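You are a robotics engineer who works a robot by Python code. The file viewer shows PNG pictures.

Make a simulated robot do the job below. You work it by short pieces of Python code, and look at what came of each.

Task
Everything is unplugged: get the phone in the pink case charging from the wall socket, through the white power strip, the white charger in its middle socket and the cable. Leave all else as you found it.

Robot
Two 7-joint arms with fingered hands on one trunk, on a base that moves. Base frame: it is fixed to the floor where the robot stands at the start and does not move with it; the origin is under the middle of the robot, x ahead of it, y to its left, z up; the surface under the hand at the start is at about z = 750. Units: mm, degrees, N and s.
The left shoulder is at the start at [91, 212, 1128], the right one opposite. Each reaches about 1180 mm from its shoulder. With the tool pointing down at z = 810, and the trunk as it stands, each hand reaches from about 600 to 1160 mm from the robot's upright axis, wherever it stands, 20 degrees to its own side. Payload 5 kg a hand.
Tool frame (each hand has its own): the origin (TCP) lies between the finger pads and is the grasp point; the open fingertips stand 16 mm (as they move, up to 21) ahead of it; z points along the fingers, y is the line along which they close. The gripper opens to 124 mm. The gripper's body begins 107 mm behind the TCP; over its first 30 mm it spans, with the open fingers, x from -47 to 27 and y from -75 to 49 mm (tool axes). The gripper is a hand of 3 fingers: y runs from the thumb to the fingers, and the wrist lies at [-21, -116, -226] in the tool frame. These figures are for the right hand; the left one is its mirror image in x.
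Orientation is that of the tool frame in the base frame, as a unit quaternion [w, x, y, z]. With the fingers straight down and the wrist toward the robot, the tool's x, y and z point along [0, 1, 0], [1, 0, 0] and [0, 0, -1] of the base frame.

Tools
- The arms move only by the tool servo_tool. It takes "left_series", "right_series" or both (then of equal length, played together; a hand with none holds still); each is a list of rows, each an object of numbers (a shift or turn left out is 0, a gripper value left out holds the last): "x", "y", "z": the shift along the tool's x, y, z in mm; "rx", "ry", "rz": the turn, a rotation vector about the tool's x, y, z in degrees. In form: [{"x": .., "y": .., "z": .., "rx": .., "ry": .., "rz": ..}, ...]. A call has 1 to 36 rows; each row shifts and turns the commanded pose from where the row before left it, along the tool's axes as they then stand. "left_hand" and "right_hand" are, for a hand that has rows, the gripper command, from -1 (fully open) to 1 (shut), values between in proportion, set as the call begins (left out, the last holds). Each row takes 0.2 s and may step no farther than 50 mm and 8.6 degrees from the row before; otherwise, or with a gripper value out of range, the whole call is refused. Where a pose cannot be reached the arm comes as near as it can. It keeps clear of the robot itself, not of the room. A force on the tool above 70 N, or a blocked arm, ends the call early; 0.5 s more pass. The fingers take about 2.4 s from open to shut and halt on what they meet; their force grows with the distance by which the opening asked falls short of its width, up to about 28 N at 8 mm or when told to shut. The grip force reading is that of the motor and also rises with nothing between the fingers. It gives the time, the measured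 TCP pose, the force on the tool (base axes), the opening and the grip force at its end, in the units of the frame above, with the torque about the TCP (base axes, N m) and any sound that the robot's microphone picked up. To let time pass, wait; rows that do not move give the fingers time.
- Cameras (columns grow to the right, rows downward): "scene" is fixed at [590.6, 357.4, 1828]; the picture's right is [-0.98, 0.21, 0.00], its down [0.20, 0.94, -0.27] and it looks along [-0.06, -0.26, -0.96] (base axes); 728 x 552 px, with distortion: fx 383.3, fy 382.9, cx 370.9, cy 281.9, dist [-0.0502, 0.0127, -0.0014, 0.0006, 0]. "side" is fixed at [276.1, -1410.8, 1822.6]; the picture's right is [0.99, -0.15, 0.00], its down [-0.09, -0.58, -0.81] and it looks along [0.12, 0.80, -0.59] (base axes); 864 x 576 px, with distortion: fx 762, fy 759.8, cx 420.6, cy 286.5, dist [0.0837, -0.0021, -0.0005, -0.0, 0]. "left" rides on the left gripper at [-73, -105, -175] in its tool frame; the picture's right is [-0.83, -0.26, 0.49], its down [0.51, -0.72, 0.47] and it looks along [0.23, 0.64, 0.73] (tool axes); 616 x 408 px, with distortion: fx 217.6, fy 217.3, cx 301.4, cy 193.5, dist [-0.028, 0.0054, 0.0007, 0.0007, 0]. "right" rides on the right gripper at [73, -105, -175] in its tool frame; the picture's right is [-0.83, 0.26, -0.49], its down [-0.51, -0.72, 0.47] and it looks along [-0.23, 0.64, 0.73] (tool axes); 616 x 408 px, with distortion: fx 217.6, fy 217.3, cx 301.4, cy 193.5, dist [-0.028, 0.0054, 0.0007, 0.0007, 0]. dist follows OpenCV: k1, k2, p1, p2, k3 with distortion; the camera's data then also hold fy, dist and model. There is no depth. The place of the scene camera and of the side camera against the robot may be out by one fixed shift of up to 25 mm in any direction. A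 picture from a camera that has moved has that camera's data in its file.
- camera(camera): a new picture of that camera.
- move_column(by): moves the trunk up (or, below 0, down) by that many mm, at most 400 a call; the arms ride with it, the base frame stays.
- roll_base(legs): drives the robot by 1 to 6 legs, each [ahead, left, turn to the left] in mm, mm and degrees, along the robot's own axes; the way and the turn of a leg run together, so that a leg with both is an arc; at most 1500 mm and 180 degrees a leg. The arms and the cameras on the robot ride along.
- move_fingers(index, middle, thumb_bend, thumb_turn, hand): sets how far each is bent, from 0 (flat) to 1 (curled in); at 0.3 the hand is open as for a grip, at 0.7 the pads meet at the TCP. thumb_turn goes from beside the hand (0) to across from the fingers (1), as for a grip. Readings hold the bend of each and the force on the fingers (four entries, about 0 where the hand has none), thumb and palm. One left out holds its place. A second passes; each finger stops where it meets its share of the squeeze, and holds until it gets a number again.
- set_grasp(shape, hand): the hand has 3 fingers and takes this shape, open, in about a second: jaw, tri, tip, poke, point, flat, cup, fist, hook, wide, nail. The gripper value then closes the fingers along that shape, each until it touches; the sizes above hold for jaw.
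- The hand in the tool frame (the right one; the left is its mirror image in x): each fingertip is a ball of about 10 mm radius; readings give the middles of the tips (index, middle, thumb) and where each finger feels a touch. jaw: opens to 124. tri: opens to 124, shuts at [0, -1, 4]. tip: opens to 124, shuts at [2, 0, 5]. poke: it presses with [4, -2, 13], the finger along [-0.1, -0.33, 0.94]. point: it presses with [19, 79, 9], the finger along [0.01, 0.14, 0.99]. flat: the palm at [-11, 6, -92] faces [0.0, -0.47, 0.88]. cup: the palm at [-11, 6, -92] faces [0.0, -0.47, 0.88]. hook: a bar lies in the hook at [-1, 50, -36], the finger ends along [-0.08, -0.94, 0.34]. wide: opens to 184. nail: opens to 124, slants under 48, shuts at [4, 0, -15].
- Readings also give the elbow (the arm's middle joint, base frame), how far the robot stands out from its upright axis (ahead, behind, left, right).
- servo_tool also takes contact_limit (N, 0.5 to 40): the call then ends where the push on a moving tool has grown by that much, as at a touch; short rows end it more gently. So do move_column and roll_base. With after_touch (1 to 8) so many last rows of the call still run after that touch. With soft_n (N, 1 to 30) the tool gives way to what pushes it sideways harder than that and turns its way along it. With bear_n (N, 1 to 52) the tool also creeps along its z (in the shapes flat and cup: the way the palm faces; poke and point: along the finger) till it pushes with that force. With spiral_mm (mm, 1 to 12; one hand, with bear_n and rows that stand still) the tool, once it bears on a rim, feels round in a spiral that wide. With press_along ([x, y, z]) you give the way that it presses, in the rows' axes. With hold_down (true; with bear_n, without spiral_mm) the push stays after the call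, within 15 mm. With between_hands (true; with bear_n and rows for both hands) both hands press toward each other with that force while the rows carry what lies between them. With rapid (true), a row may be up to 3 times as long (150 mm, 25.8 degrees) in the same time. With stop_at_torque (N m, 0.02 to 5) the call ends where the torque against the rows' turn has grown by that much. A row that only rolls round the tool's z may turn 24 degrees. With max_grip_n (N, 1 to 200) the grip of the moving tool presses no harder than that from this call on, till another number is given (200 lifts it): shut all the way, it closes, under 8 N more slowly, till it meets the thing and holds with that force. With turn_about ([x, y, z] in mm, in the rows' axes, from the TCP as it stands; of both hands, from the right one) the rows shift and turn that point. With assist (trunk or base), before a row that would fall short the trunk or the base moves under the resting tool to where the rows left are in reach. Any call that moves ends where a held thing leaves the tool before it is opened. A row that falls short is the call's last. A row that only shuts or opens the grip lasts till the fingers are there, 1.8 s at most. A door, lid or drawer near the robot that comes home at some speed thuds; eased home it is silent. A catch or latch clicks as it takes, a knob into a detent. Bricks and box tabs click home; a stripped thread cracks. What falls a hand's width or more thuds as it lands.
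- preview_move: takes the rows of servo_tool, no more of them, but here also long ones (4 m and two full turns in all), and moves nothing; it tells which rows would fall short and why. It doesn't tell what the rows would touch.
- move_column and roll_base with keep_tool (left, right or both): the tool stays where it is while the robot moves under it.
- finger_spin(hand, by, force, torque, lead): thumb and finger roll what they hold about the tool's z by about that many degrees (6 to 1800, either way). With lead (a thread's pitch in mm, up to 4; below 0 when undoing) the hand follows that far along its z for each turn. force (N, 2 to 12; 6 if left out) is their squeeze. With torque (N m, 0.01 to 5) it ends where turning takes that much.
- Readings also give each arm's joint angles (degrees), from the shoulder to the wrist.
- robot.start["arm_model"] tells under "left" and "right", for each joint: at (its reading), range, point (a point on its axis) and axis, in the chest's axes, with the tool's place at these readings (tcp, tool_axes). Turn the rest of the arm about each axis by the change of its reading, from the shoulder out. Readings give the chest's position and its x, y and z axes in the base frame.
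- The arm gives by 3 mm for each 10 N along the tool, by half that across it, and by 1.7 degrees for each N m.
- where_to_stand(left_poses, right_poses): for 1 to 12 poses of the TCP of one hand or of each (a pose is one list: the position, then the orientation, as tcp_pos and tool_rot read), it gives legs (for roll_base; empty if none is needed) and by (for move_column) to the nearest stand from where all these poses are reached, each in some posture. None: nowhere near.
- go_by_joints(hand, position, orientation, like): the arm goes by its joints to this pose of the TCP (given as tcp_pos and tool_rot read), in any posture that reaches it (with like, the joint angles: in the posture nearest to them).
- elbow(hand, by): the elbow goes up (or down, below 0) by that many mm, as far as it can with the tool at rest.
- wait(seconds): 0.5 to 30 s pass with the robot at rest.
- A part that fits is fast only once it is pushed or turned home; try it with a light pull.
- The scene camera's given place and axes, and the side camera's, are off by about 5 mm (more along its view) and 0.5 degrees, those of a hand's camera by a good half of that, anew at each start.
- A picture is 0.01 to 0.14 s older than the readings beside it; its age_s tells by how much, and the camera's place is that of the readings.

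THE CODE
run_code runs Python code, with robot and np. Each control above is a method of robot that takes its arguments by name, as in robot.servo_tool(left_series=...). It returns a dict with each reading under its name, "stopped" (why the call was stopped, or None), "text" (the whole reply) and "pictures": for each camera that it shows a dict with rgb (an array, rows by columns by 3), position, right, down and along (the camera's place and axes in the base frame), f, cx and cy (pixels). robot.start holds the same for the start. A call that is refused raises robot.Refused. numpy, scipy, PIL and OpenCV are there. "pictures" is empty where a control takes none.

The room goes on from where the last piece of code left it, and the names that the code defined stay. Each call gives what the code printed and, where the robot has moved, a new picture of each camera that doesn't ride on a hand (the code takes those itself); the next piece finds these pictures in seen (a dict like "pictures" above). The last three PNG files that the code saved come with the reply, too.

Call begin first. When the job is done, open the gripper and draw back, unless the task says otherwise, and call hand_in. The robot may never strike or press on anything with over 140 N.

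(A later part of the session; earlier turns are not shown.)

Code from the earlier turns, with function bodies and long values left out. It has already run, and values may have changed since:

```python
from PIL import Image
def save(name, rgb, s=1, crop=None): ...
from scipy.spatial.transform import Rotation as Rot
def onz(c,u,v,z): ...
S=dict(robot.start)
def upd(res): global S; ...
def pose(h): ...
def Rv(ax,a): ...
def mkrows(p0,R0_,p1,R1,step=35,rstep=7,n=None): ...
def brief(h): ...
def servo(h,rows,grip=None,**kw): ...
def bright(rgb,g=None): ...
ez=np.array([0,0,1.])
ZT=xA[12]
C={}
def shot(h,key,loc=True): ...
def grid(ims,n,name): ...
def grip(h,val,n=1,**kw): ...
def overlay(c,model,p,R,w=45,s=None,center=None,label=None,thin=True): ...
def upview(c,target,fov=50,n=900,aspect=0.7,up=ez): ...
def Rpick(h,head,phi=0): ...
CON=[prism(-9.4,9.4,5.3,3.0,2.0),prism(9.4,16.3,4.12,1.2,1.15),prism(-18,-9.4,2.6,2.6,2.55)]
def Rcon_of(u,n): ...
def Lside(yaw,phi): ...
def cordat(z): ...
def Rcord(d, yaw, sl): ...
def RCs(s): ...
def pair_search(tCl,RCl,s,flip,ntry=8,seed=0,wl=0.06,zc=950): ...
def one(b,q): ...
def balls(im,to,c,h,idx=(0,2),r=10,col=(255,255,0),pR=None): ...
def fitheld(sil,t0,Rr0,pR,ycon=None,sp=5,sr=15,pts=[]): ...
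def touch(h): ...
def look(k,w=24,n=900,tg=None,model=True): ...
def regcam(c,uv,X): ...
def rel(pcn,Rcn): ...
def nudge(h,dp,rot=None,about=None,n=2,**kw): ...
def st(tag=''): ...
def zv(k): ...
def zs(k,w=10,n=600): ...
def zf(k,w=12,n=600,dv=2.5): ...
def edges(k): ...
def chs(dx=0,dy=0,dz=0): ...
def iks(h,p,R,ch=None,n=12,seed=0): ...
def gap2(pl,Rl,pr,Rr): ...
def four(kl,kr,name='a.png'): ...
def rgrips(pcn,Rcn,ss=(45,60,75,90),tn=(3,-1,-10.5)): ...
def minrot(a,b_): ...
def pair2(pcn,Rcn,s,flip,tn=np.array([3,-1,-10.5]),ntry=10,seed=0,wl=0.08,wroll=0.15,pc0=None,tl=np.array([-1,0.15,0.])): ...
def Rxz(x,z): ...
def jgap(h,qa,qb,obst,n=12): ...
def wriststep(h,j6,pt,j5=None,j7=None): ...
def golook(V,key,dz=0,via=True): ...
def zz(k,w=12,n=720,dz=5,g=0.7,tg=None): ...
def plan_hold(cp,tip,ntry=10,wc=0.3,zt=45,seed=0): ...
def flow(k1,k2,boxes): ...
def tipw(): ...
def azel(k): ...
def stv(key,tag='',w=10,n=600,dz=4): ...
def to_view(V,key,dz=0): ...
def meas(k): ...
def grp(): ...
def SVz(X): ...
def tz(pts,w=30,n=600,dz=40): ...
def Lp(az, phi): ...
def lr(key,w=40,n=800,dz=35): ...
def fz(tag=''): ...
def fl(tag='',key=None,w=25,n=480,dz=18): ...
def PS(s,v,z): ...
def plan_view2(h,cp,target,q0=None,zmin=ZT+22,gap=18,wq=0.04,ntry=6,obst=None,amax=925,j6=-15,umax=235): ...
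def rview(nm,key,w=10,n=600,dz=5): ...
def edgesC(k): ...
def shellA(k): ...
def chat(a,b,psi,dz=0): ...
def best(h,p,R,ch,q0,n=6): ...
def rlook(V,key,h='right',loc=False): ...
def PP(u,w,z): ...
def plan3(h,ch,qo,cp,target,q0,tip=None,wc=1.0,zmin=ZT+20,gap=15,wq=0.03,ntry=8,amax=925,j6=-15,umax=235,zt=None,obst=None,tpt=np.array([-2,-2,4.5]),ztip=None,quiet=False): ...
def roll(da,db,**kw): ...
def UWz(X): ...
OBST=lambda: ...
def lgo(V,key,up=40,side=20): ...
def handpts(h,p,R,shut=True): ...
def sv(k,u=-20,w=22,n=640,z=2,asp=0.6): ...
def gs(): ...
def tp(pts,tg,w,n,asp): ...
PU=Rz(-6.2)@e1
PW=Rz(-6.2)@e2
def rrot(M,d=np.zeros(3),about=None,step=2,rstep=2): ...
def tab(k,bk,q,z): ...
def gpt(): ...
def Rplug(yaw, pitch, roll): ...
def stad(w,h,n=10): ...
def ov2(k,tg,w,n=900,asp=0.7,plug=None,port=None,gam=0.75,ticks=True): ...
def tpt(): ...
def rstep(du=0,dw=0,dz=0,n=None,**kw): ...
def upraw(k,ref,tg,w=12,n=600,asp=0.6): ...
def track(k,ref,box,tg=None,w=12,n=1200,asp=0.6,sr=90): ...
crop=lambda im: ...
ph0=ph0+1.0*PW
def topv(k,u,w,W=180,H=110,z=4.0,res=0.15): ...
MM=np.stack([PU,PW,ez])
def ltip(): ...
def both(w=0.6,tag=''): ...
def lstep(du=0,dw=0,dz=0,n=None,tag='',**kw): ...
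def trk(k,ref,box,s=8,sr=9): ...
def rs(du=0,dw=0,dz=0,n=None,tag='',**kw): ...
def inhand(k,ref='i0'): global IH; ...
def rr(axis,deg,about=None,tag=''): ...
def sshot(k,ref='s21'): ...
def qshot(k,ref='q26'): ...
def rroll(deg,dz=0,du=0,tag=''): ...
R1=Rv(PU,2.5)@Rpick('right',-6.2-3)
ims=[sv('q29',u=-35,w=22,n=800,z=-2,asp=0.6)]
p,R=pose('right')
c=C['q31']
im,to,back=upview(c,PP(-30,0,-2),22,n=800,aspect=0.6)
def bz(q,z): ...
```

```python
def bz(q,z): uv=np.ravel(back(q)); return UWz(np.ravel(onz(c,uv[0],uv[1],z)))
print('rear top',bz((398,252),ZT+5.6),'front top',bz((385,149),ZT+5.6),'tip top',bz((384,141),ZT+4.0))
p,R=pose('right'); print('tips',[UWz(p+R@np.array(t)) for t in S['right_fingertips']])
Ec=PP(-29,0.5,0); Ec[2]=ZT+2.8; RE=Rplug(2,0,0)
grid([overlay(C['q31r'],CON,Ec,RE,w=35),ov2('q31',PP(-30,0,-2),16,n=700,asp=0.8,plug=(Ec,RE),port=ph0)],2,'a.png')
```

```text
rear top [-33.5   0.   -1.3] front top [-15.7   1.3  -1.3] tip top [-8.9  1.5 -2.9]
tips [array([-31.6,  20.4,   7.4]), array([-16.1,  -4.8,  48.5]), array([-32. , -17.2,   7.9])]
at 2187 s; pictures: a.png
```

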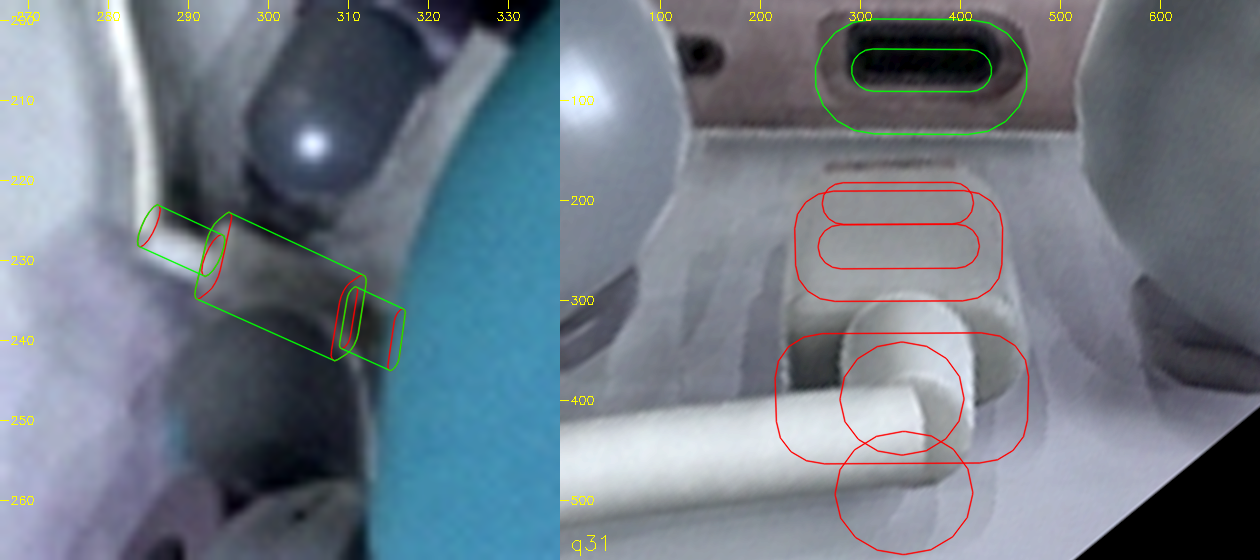

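```python
p,R=pose('right'); R1=Rv(PU,2.5)@Rpick('right',-6.2-1)
nudge('right',-3.0*PU-0.5*PW+0.8*ez,rot=R1@R.T,about=p+R@np.array([3.5,0,-5.]),n=3)
servo('right',[{'x':0.0}]*7,bear_n=3); brief('right'); shot('left','q32',loc=False)
servo('right',[{'x':0.0}]*8,1.0,bear_n=3,max_grip_n=5); brief('right'); gs(); shot('left','q33',loc=False)
servo('right',[{'x':0.0}]*4,1.0,bear_n=3,max_grip_n=9); brief('right'); gs(); shot('left','q34',loc=False)
nudge('right',6*ez,n=4); upd(robot.wait(seconds=0.5)); brief('right'); gs(); shot('left','q35',loc=False)
grid([ov2(k,PP(-35,0,-1),13,n=800,asp=0.75,gam=0.6) for k in ['q32','q33','q34','q35']],2,'a.png')
```

```text
right t 2191.8 p [ 392.3 -777.3  745.1] y [0.36 0.93 0.04] z [ 0.02  0.04 -1.  ] F [1.4, -0.4, 2.7] w 17.6 g 0.1 J [67.3, 45.5, -74.7, 96.6, 77.2, -41.2, -28.4] el [69.4, -1209.6, 1075.6] stop None
right t 2194.2 p [ 392.1 -780.4  746.9] y [0.36 0.93 0.04] z [ 0.01  0.04 -1.  ] F [0.4, 0.5, 2.1] w 2.5 g 5.0 J [67.2, 45.6, -74.6, 96.7, 77.4, -41.2, -28.4] el [64.5, -1213.5, 1077.1] stop None
  grip 4.7 5.4 5.0 [5.8, 9.1, -14.6] [2.5, -13.5, -16.2] ['right_touch: [[1.3, 2.6, -5.9], -, [2.9, -6.6, -8.4]]']
right t 2195.5 p [ 391.9 -780.6  746.5] y [0.36 0.93 0.04] z [ 0.01  0.04 -1.  ] F [0.2, 0.2, 4.9] w 2.7 g 8.9 J [67.2, 45.6, -74.6, 96.7, 77.4, -41.2, -28.5] el [68.4, -1211.0, 1076.2] stop None
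  grip 9.7 11.2 8.9 [5.8, 9.1, -14.6] [2.5, -13.5, -16.2] ['right_touch: [[-0.6, 3.4, -7.1], -, [1.2, -6.9, -8.4]]']
right t 2197.6 p [ 391.8 -779.8  749.8] y [0.36 0.93 0.04] z [ 0.02  0.04 -1.  ] F [-0.1, 0.7, 0.3] w 2.5 g 9.3 J [67.4, 45.8, -74.4, 97.2, 77.2, -41.5, -28.1] el [70.9, -1215.4, 1080.1] stop None
  grip 8.2 9.6 9.3 [5.8, 9.1, -14.6] [2.5, -13.5, -16.2] ['right_touch: [[0.3, 3.3, -6.0], -, [0.7, -5.8, -8.5]]']
at 2198 s; pictures: scene, side, a.png
```

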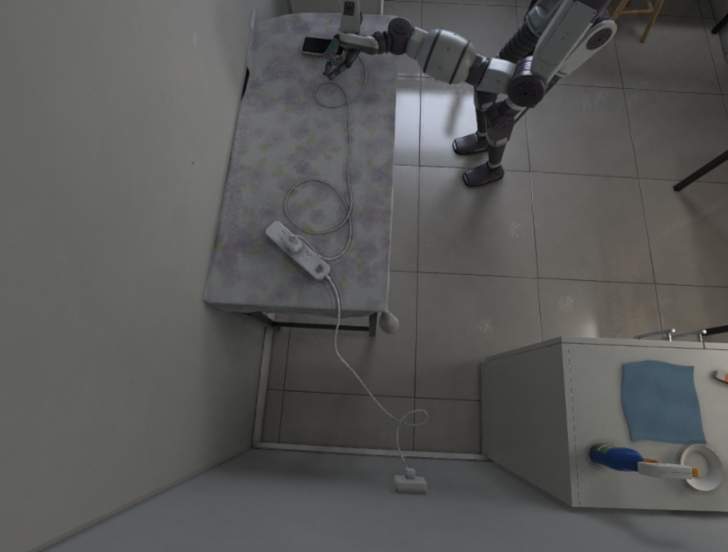

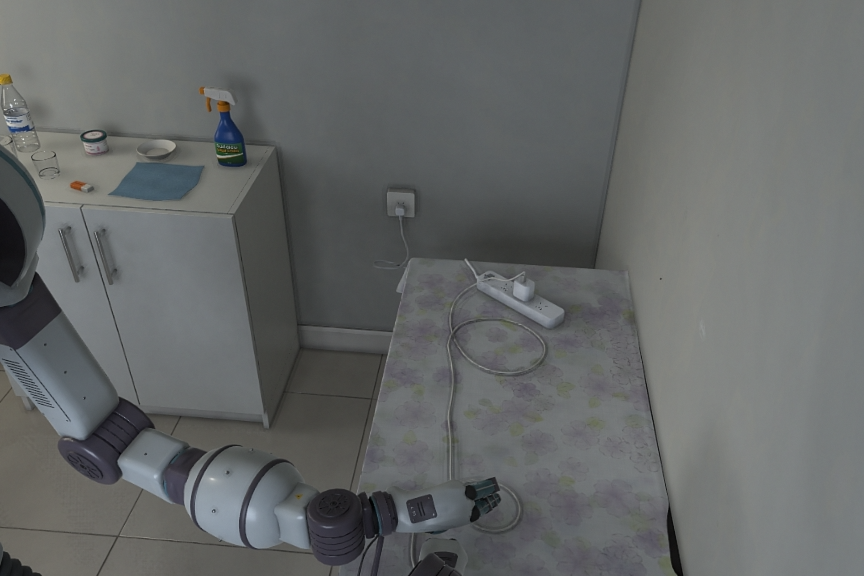

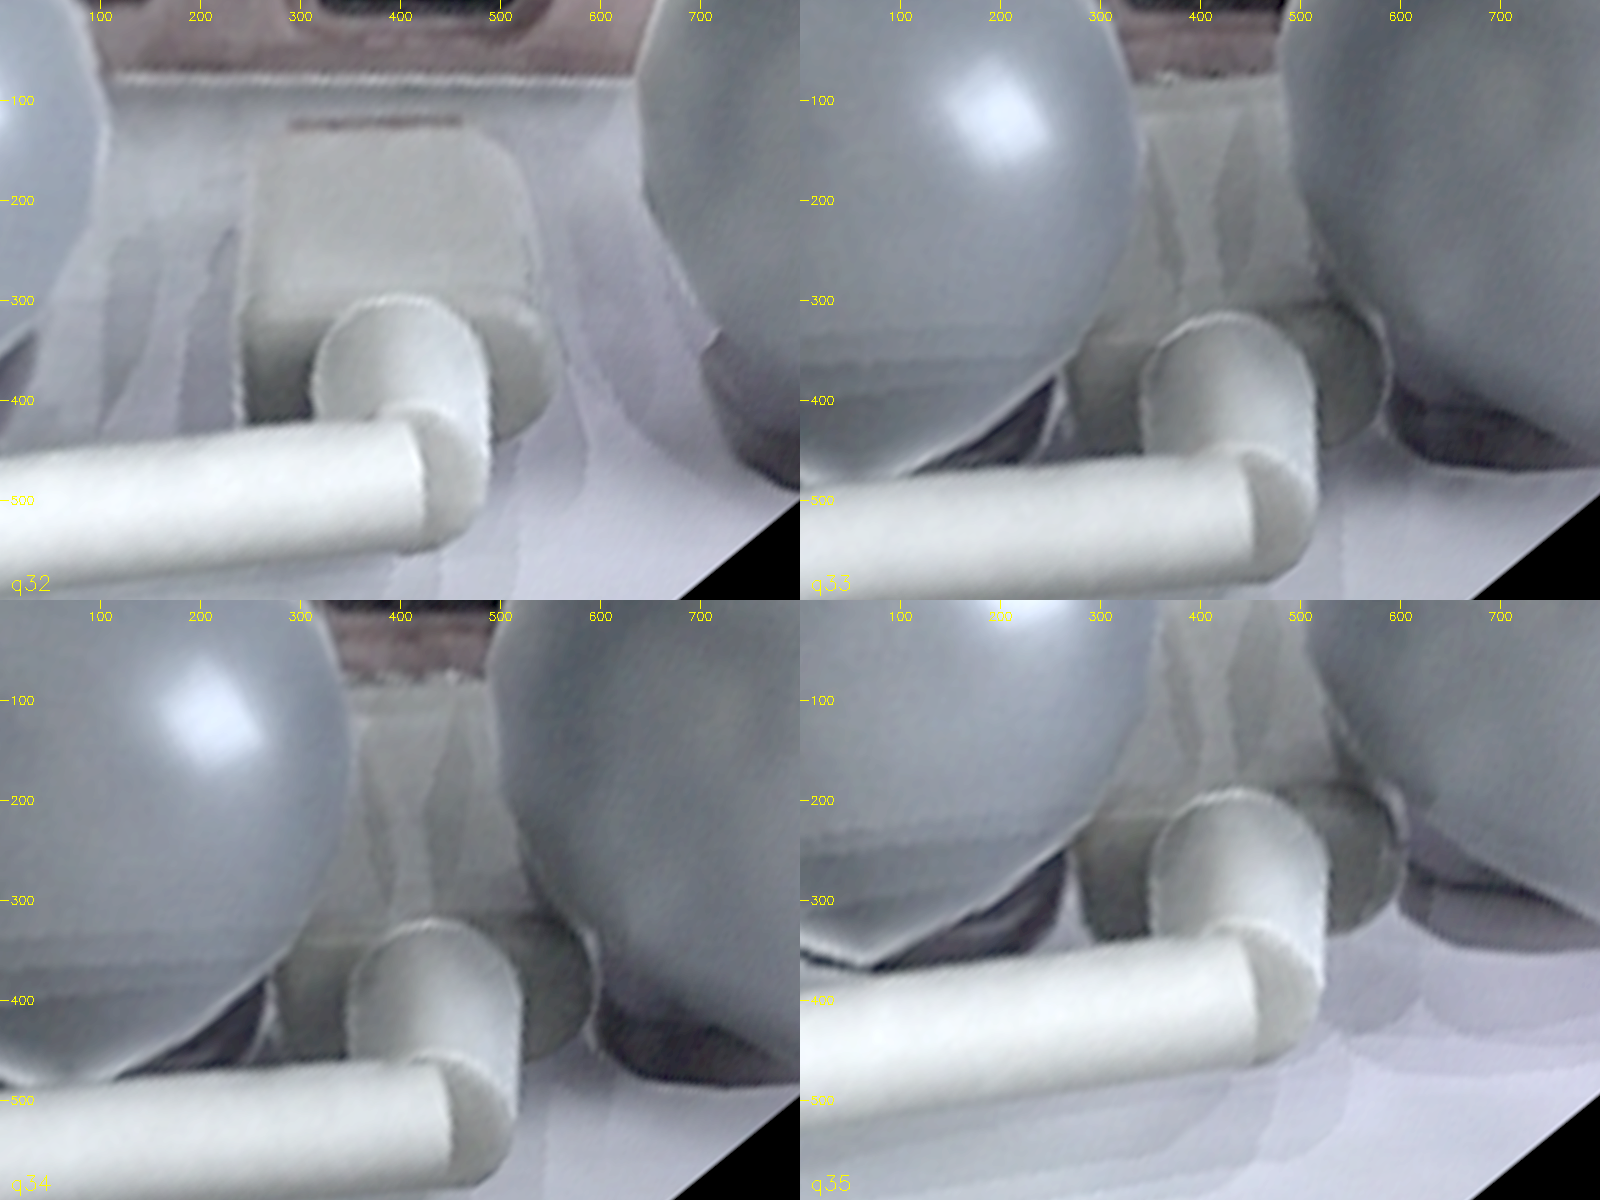

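```python
grip('right',1.0,5,max_grip_n=14); gs(); shot('left','q36',loc=False); print(S['right_width'])
upd(robot.wait(seconds=8)); gs(); shot('left','q37',loc=False); print(S['right_width'],UWz(gpt()))
grid([ov2(k,PP(-35,0,2.5),11,n=900,asp=0.9,gam=0.6) for k in ['q36','q37']],2,'a.png')
```

```text
grip 11.7 12.9 13.9 [6.8, 10.3, -13.2] [3.1, -14.0, -16.6] ['right_touch: [[1.1, 4.0, -6.3], -, [2.3, -5.7, -8.5]]']
0.7
  grip 12.8 14.0 14.2 [6.3, 9.9, -13.0] [2.8, -13.3, -16.2] ['right_touch: [[-0.2, 2.4, -6.5], -, [1.8, -5.7, -8.8]]']
0.7 [-32.1  -0.8   1.3]
at 2210 s; pictures: scene, side, a.png
```

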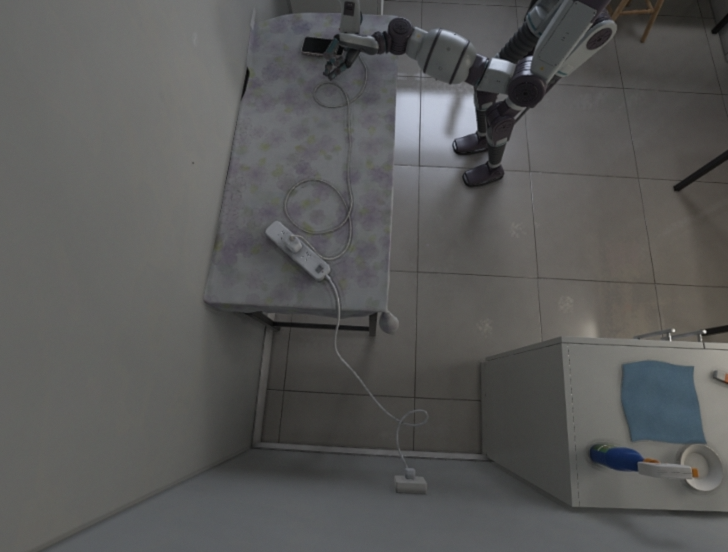

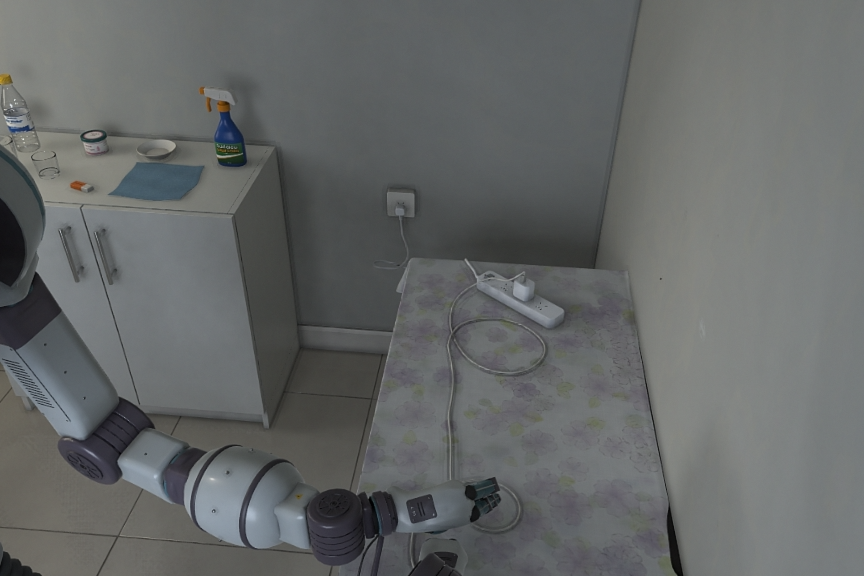

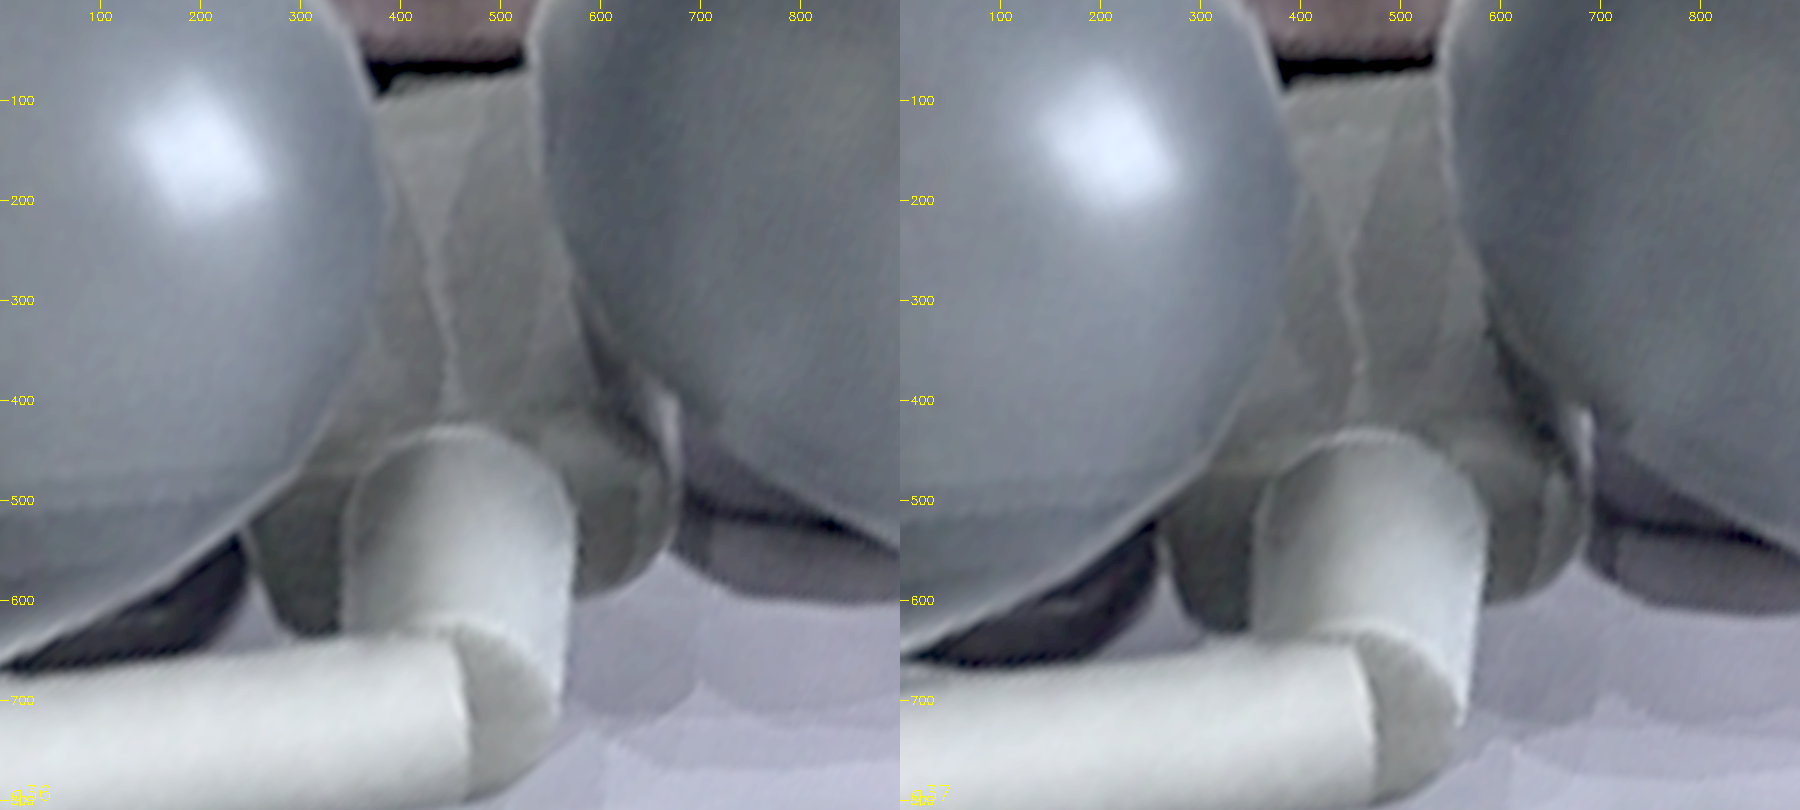

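```python
GP=np.array([1.2,-1.5,-7.5])
rs(0,0,1.0)
rrot(Rv(PW,12)@Rv(PU,9)); both(); gs(); print(UWz(gpt()))
shot('left','q38',loc=False)
Image.fromarray(ov2('q38',PP(-33,0,2.5),11,n=1100,asp=0.9,gam=0.6)).save('a.png'); save('b.png',bright(C['q38']['rgb']),2)
```

```text
R [-11.5   0.5   4.3] [-0.   0.3 -0.2]  L [ 33.9 164.5  53. ] [ 0.1  0.1 -0.2] w 1.5  []
    phone [  0.7 -10.1] 0.89 relief [-0.9 -0.4] 0.94
 R [-12.8   0.9   1.2] [ 0.4 -0.2 -0.1]  L [ 33.9 164.5  53. ] [ 0.1  0.4 -0.1] w 1.4  []
  grip 13.1 15.6 14.1 [6.0, 9.5, -14.3] [3.0, -14.5, -15.9] ['right_touch: [[2.1, 3.2, -7.1], -, [2.7, -6.8, -7.9]]']
[-31.5  -0.1   2.5]
at 2216 s; pictures: scene, side, a.png, b.png
```

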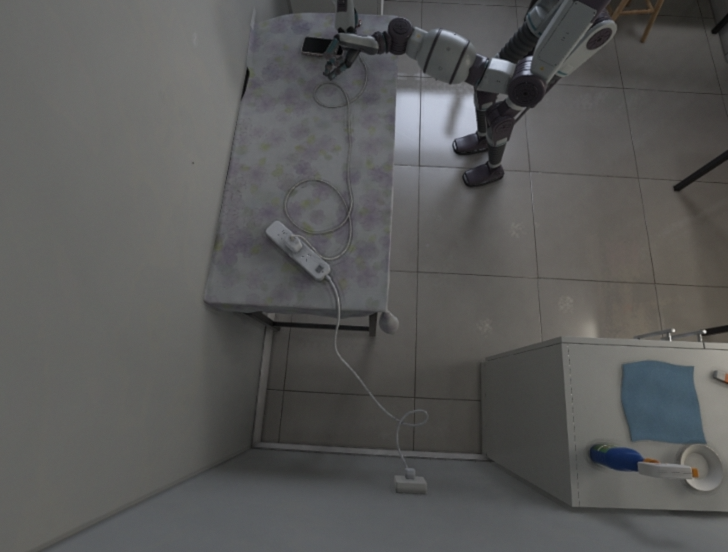

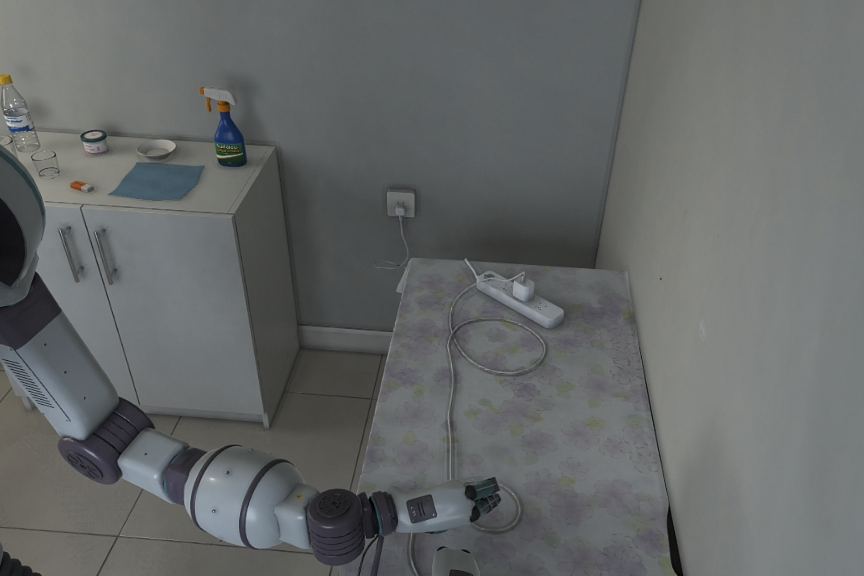

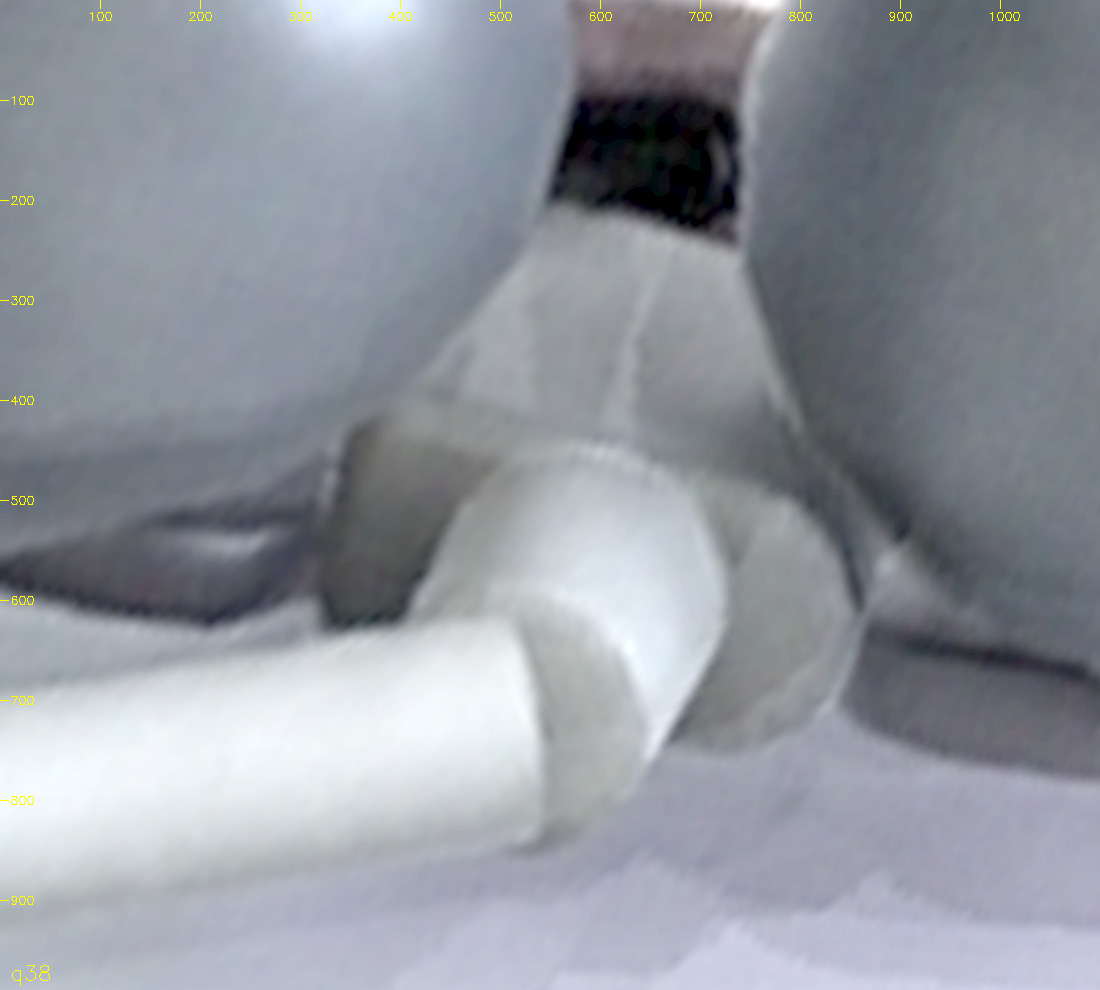

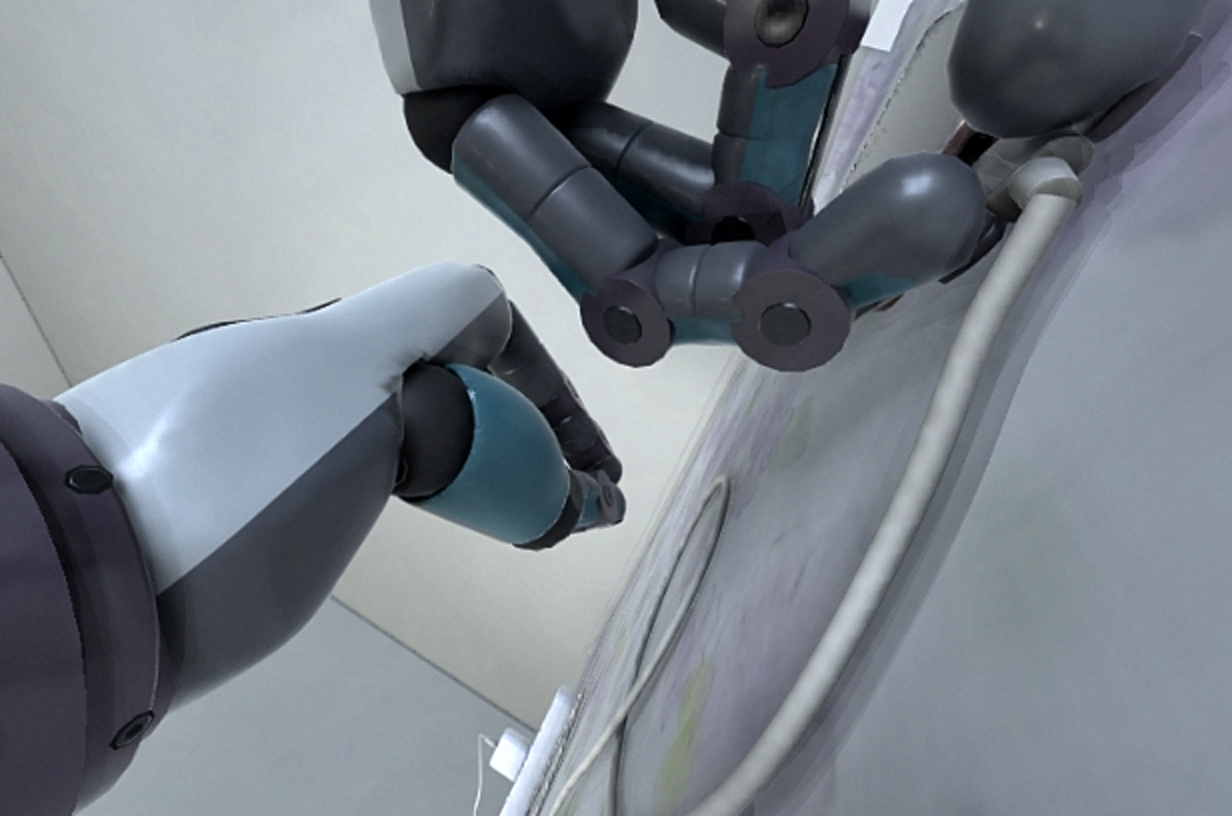

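```python
GP=np.array([2.2,-1.7,-7.5])
rrot(Rv(ez,7)@Rv(PU,-12.5),step=1,rstep=1.5); both(); gs(); print(UWz(gpt()))
shot('left','q39',loc=False)
rs(0,0,-0.7); gs(); upd(robot.wait(seconds=3)); shot('left','q40',loc=False)
grid([ov2(k,PP(-33,0,2),11,n=900,asp=0.95,gam=0.6) for k in ['q39','q40']],2,'a.png')
```

```text
R [-11.6   1.9   1. ] [ 0.3  0.3 -0.3]  L [ 33.9 164.5  53.1] [0.  0.  0.2] w 0.9  []
  grip 12.9 18.1 14.0 [6.0, 9.5, -14.3] [3.0, -14.5, -15.9] ['right_touch: [[0.8, 2.7, -6.5], -, [2.3, -7.6, -7.6]]']
[-31.1  -1.3   2.7]
 R [-11.6   2.    1. ] [-0.   0.1  0.2]  L [ 33.9 164.5  53. ] [-0.3 -0.  -0.4] w 0.9  []
    phone [ -0.3 -10.4] 0.9 relief [-0.3 -0.2] 0.86
  grip 13.0 18.2 13.7 [6.0, 9.5, -14.3] [3.0, -14.5, -15.9] ['right_touch: [[0.8, 2.8, -6.5], -, [1.8, -6.7, -6.9]]']
at 2226 s; pictures: scene, side, a.png
```

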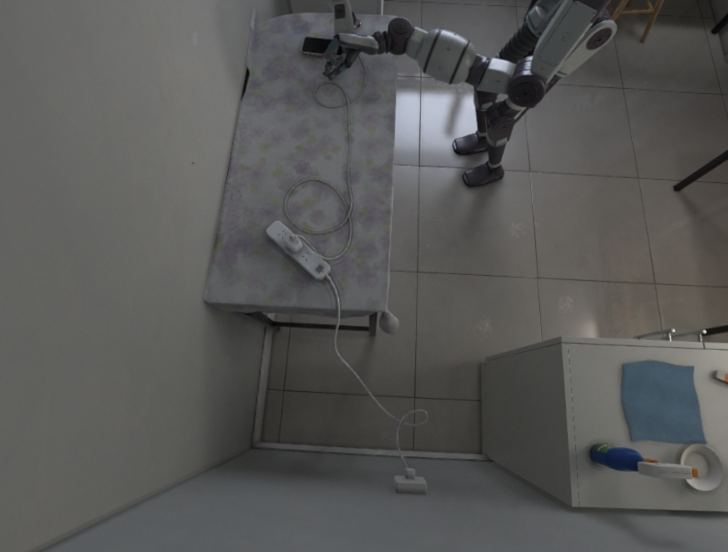

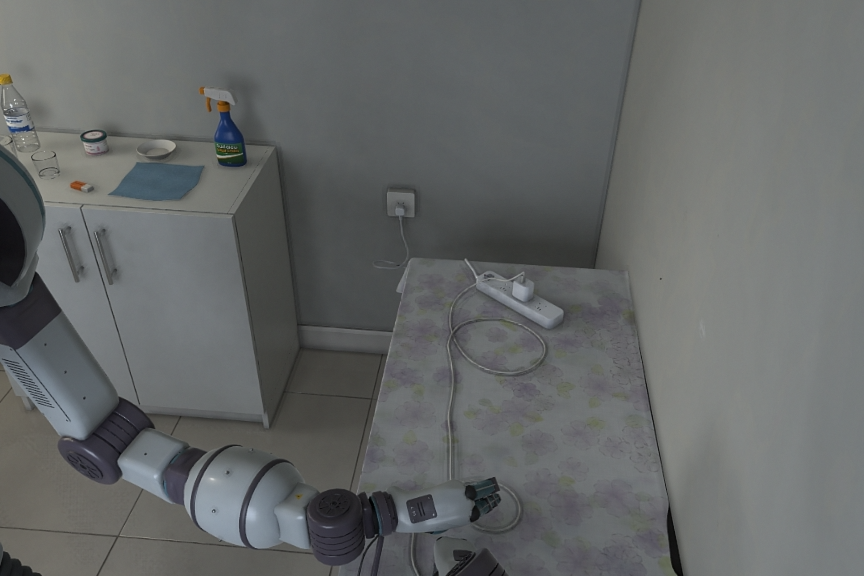

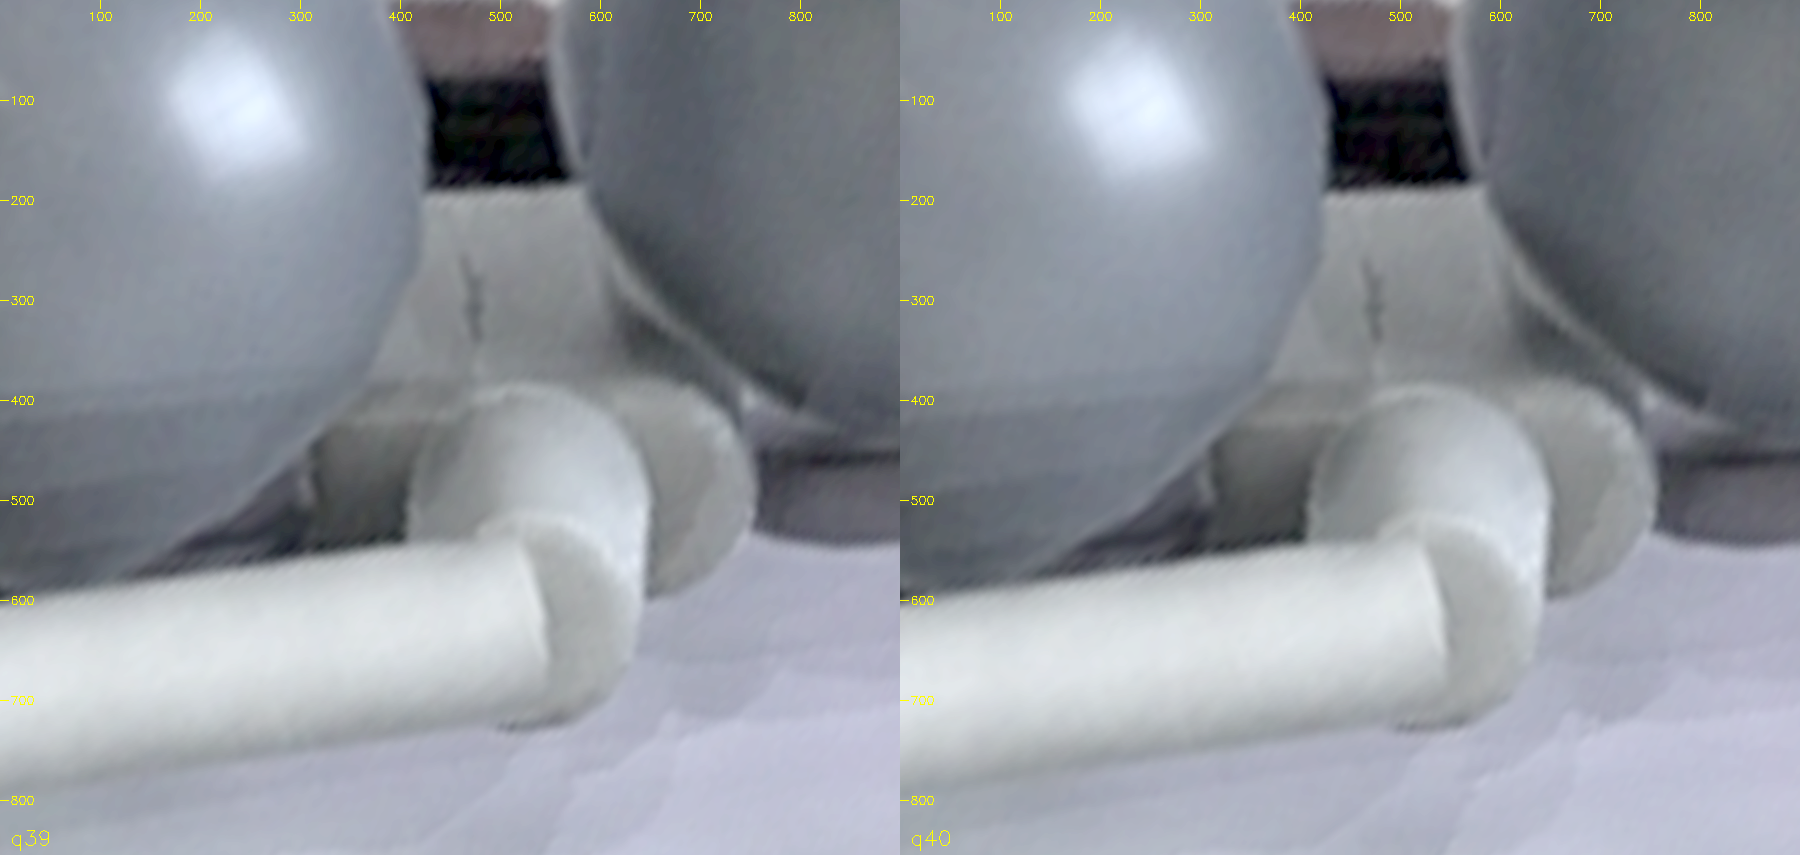

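```python
def onU(k,q,tg,w,n,asp,U):
    c=C[k]; im,to,back=upview(c,tg,w,n=n,aspect=asp); uv=np.ravel(back(q)); o=c['position']; X=np.ravel(onz(c,uv[0],uv[1],ZT)); d=X-o
    t=(U-(o-ph0)@PU)/(d@PU); return UWz(o+t*d)
print('port',onU('q31',(411,52),PP(-30,0,-2),22,800,0.6,3.0))
print('rear',onU('q40',(532,495),PP(-33,0,2),11,900,0.95,-35.0))
rrot(Rv(PU,2.3),d=1.3*PW,step=1,rstep=1); both(); gs()
shot('left','q41',loc=False); C['q41']=dict(C['q40'],rgb=C['q41']['rgb'])
Image.fromarray(ov2('q41',PP(-33,0,2),11,n=900,asp=0.95,gam=0.6)).save('a.png')
```

```text
port [ 3.  -0.1  0.2]
rear [-35.  -2.   1.]
 R [-12.    3.7   0.4] [ 0.2 -0.2 -0.1]  L [ 33.9 164.5  53. ] [0.2 0.2 0.3] w 0.8  []
  grip 12.2 15.7 13.7 [7.7, 10.0, -13.1] [3.0, -12.5, -16.0] ['right_touch: [[0.6, 2.7, -6.0], -, [2.1, -5.6, -6.5]]']
at 2230 s; pictures: scene, side, a.png
```

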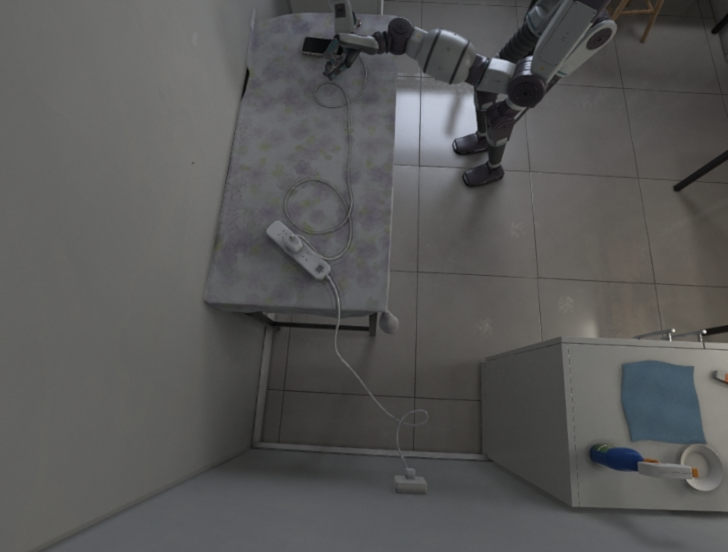

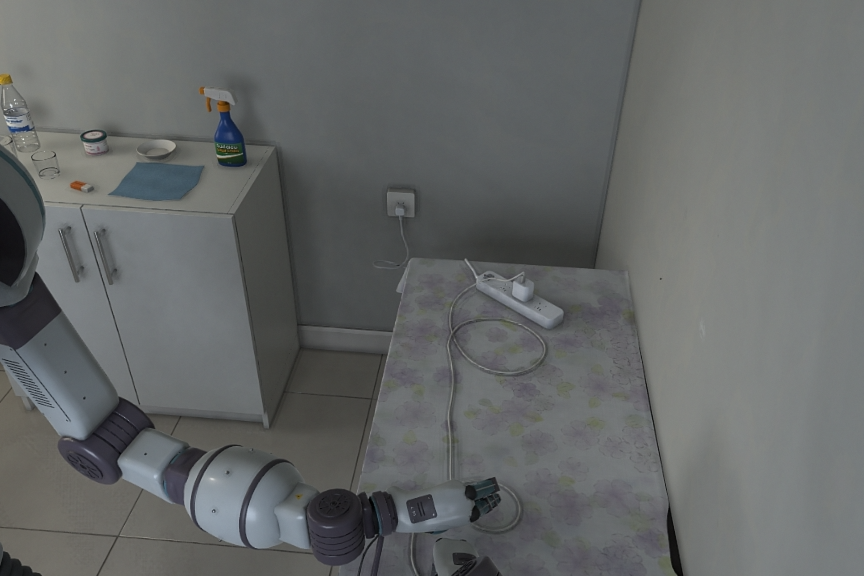

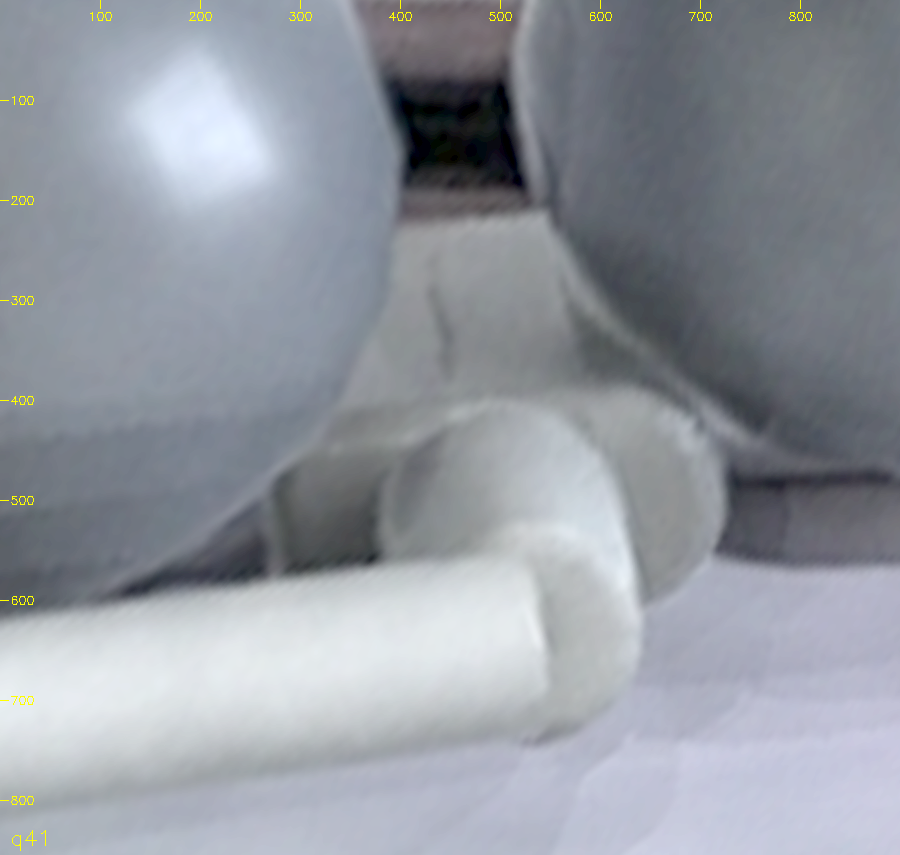

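```python
def qs(k,ref='q40',n=480):
    shot('left',k,loc=False); C[k]=dict(C[ref],rgb=C[k]['rgb']); print(k,S['right_width'],S['right_gripper_force'],S['right_finger forces'][0],S['right_finger forces'][4],S['right_bend']); return ov2(k,PP(-33,-1,2),9,n=n,asp=1.0,gam=0.6)
ims=[]
for i in range(3): upd(robot.wait(seconds=1)); ims.append(qs('t%d'%i))
for i in range(3): nudge('right',-1.0*PU,n=2); ims.append(qs('t%d'%(i+3)))
for i in range(2): nudge('right',1.5*PU,n=2); ims.append(qs('t%d'%(i+6)))
grid(ims,4,'a.png')
```

```text
t0 0.8 14.1 12.2 15.6 [0.75, 1.0, 0.51, 1.0]
t1 0.5 14.1 12.6 15.8 [0.75, 1.0, 0.51, 1.0]
t2 0.5 14.3 12.6 16.0 [0.75, 1.0, 0.51, 1.0]
t3 0.5 14.1 12.6 15.9 [0.75, 1.0, 0.51, 1.0]
t4 0.4 14.3 13.4 16.5 [0.75, 1.0, 0.51, 1.0]
t5 0.3 13.9 13.3 17.1 [0.75, 1.0, 0.51, 1.0]
t6 0.3 14.6 13.4 17.0 [0.75, 1.0, 0.51, 1.0]
t7 0.3 13.5 13.4 17.0 [0.75, 1.0, 0.51, 1.0]
at 2243 s; pictures: scene, side, a.png
```

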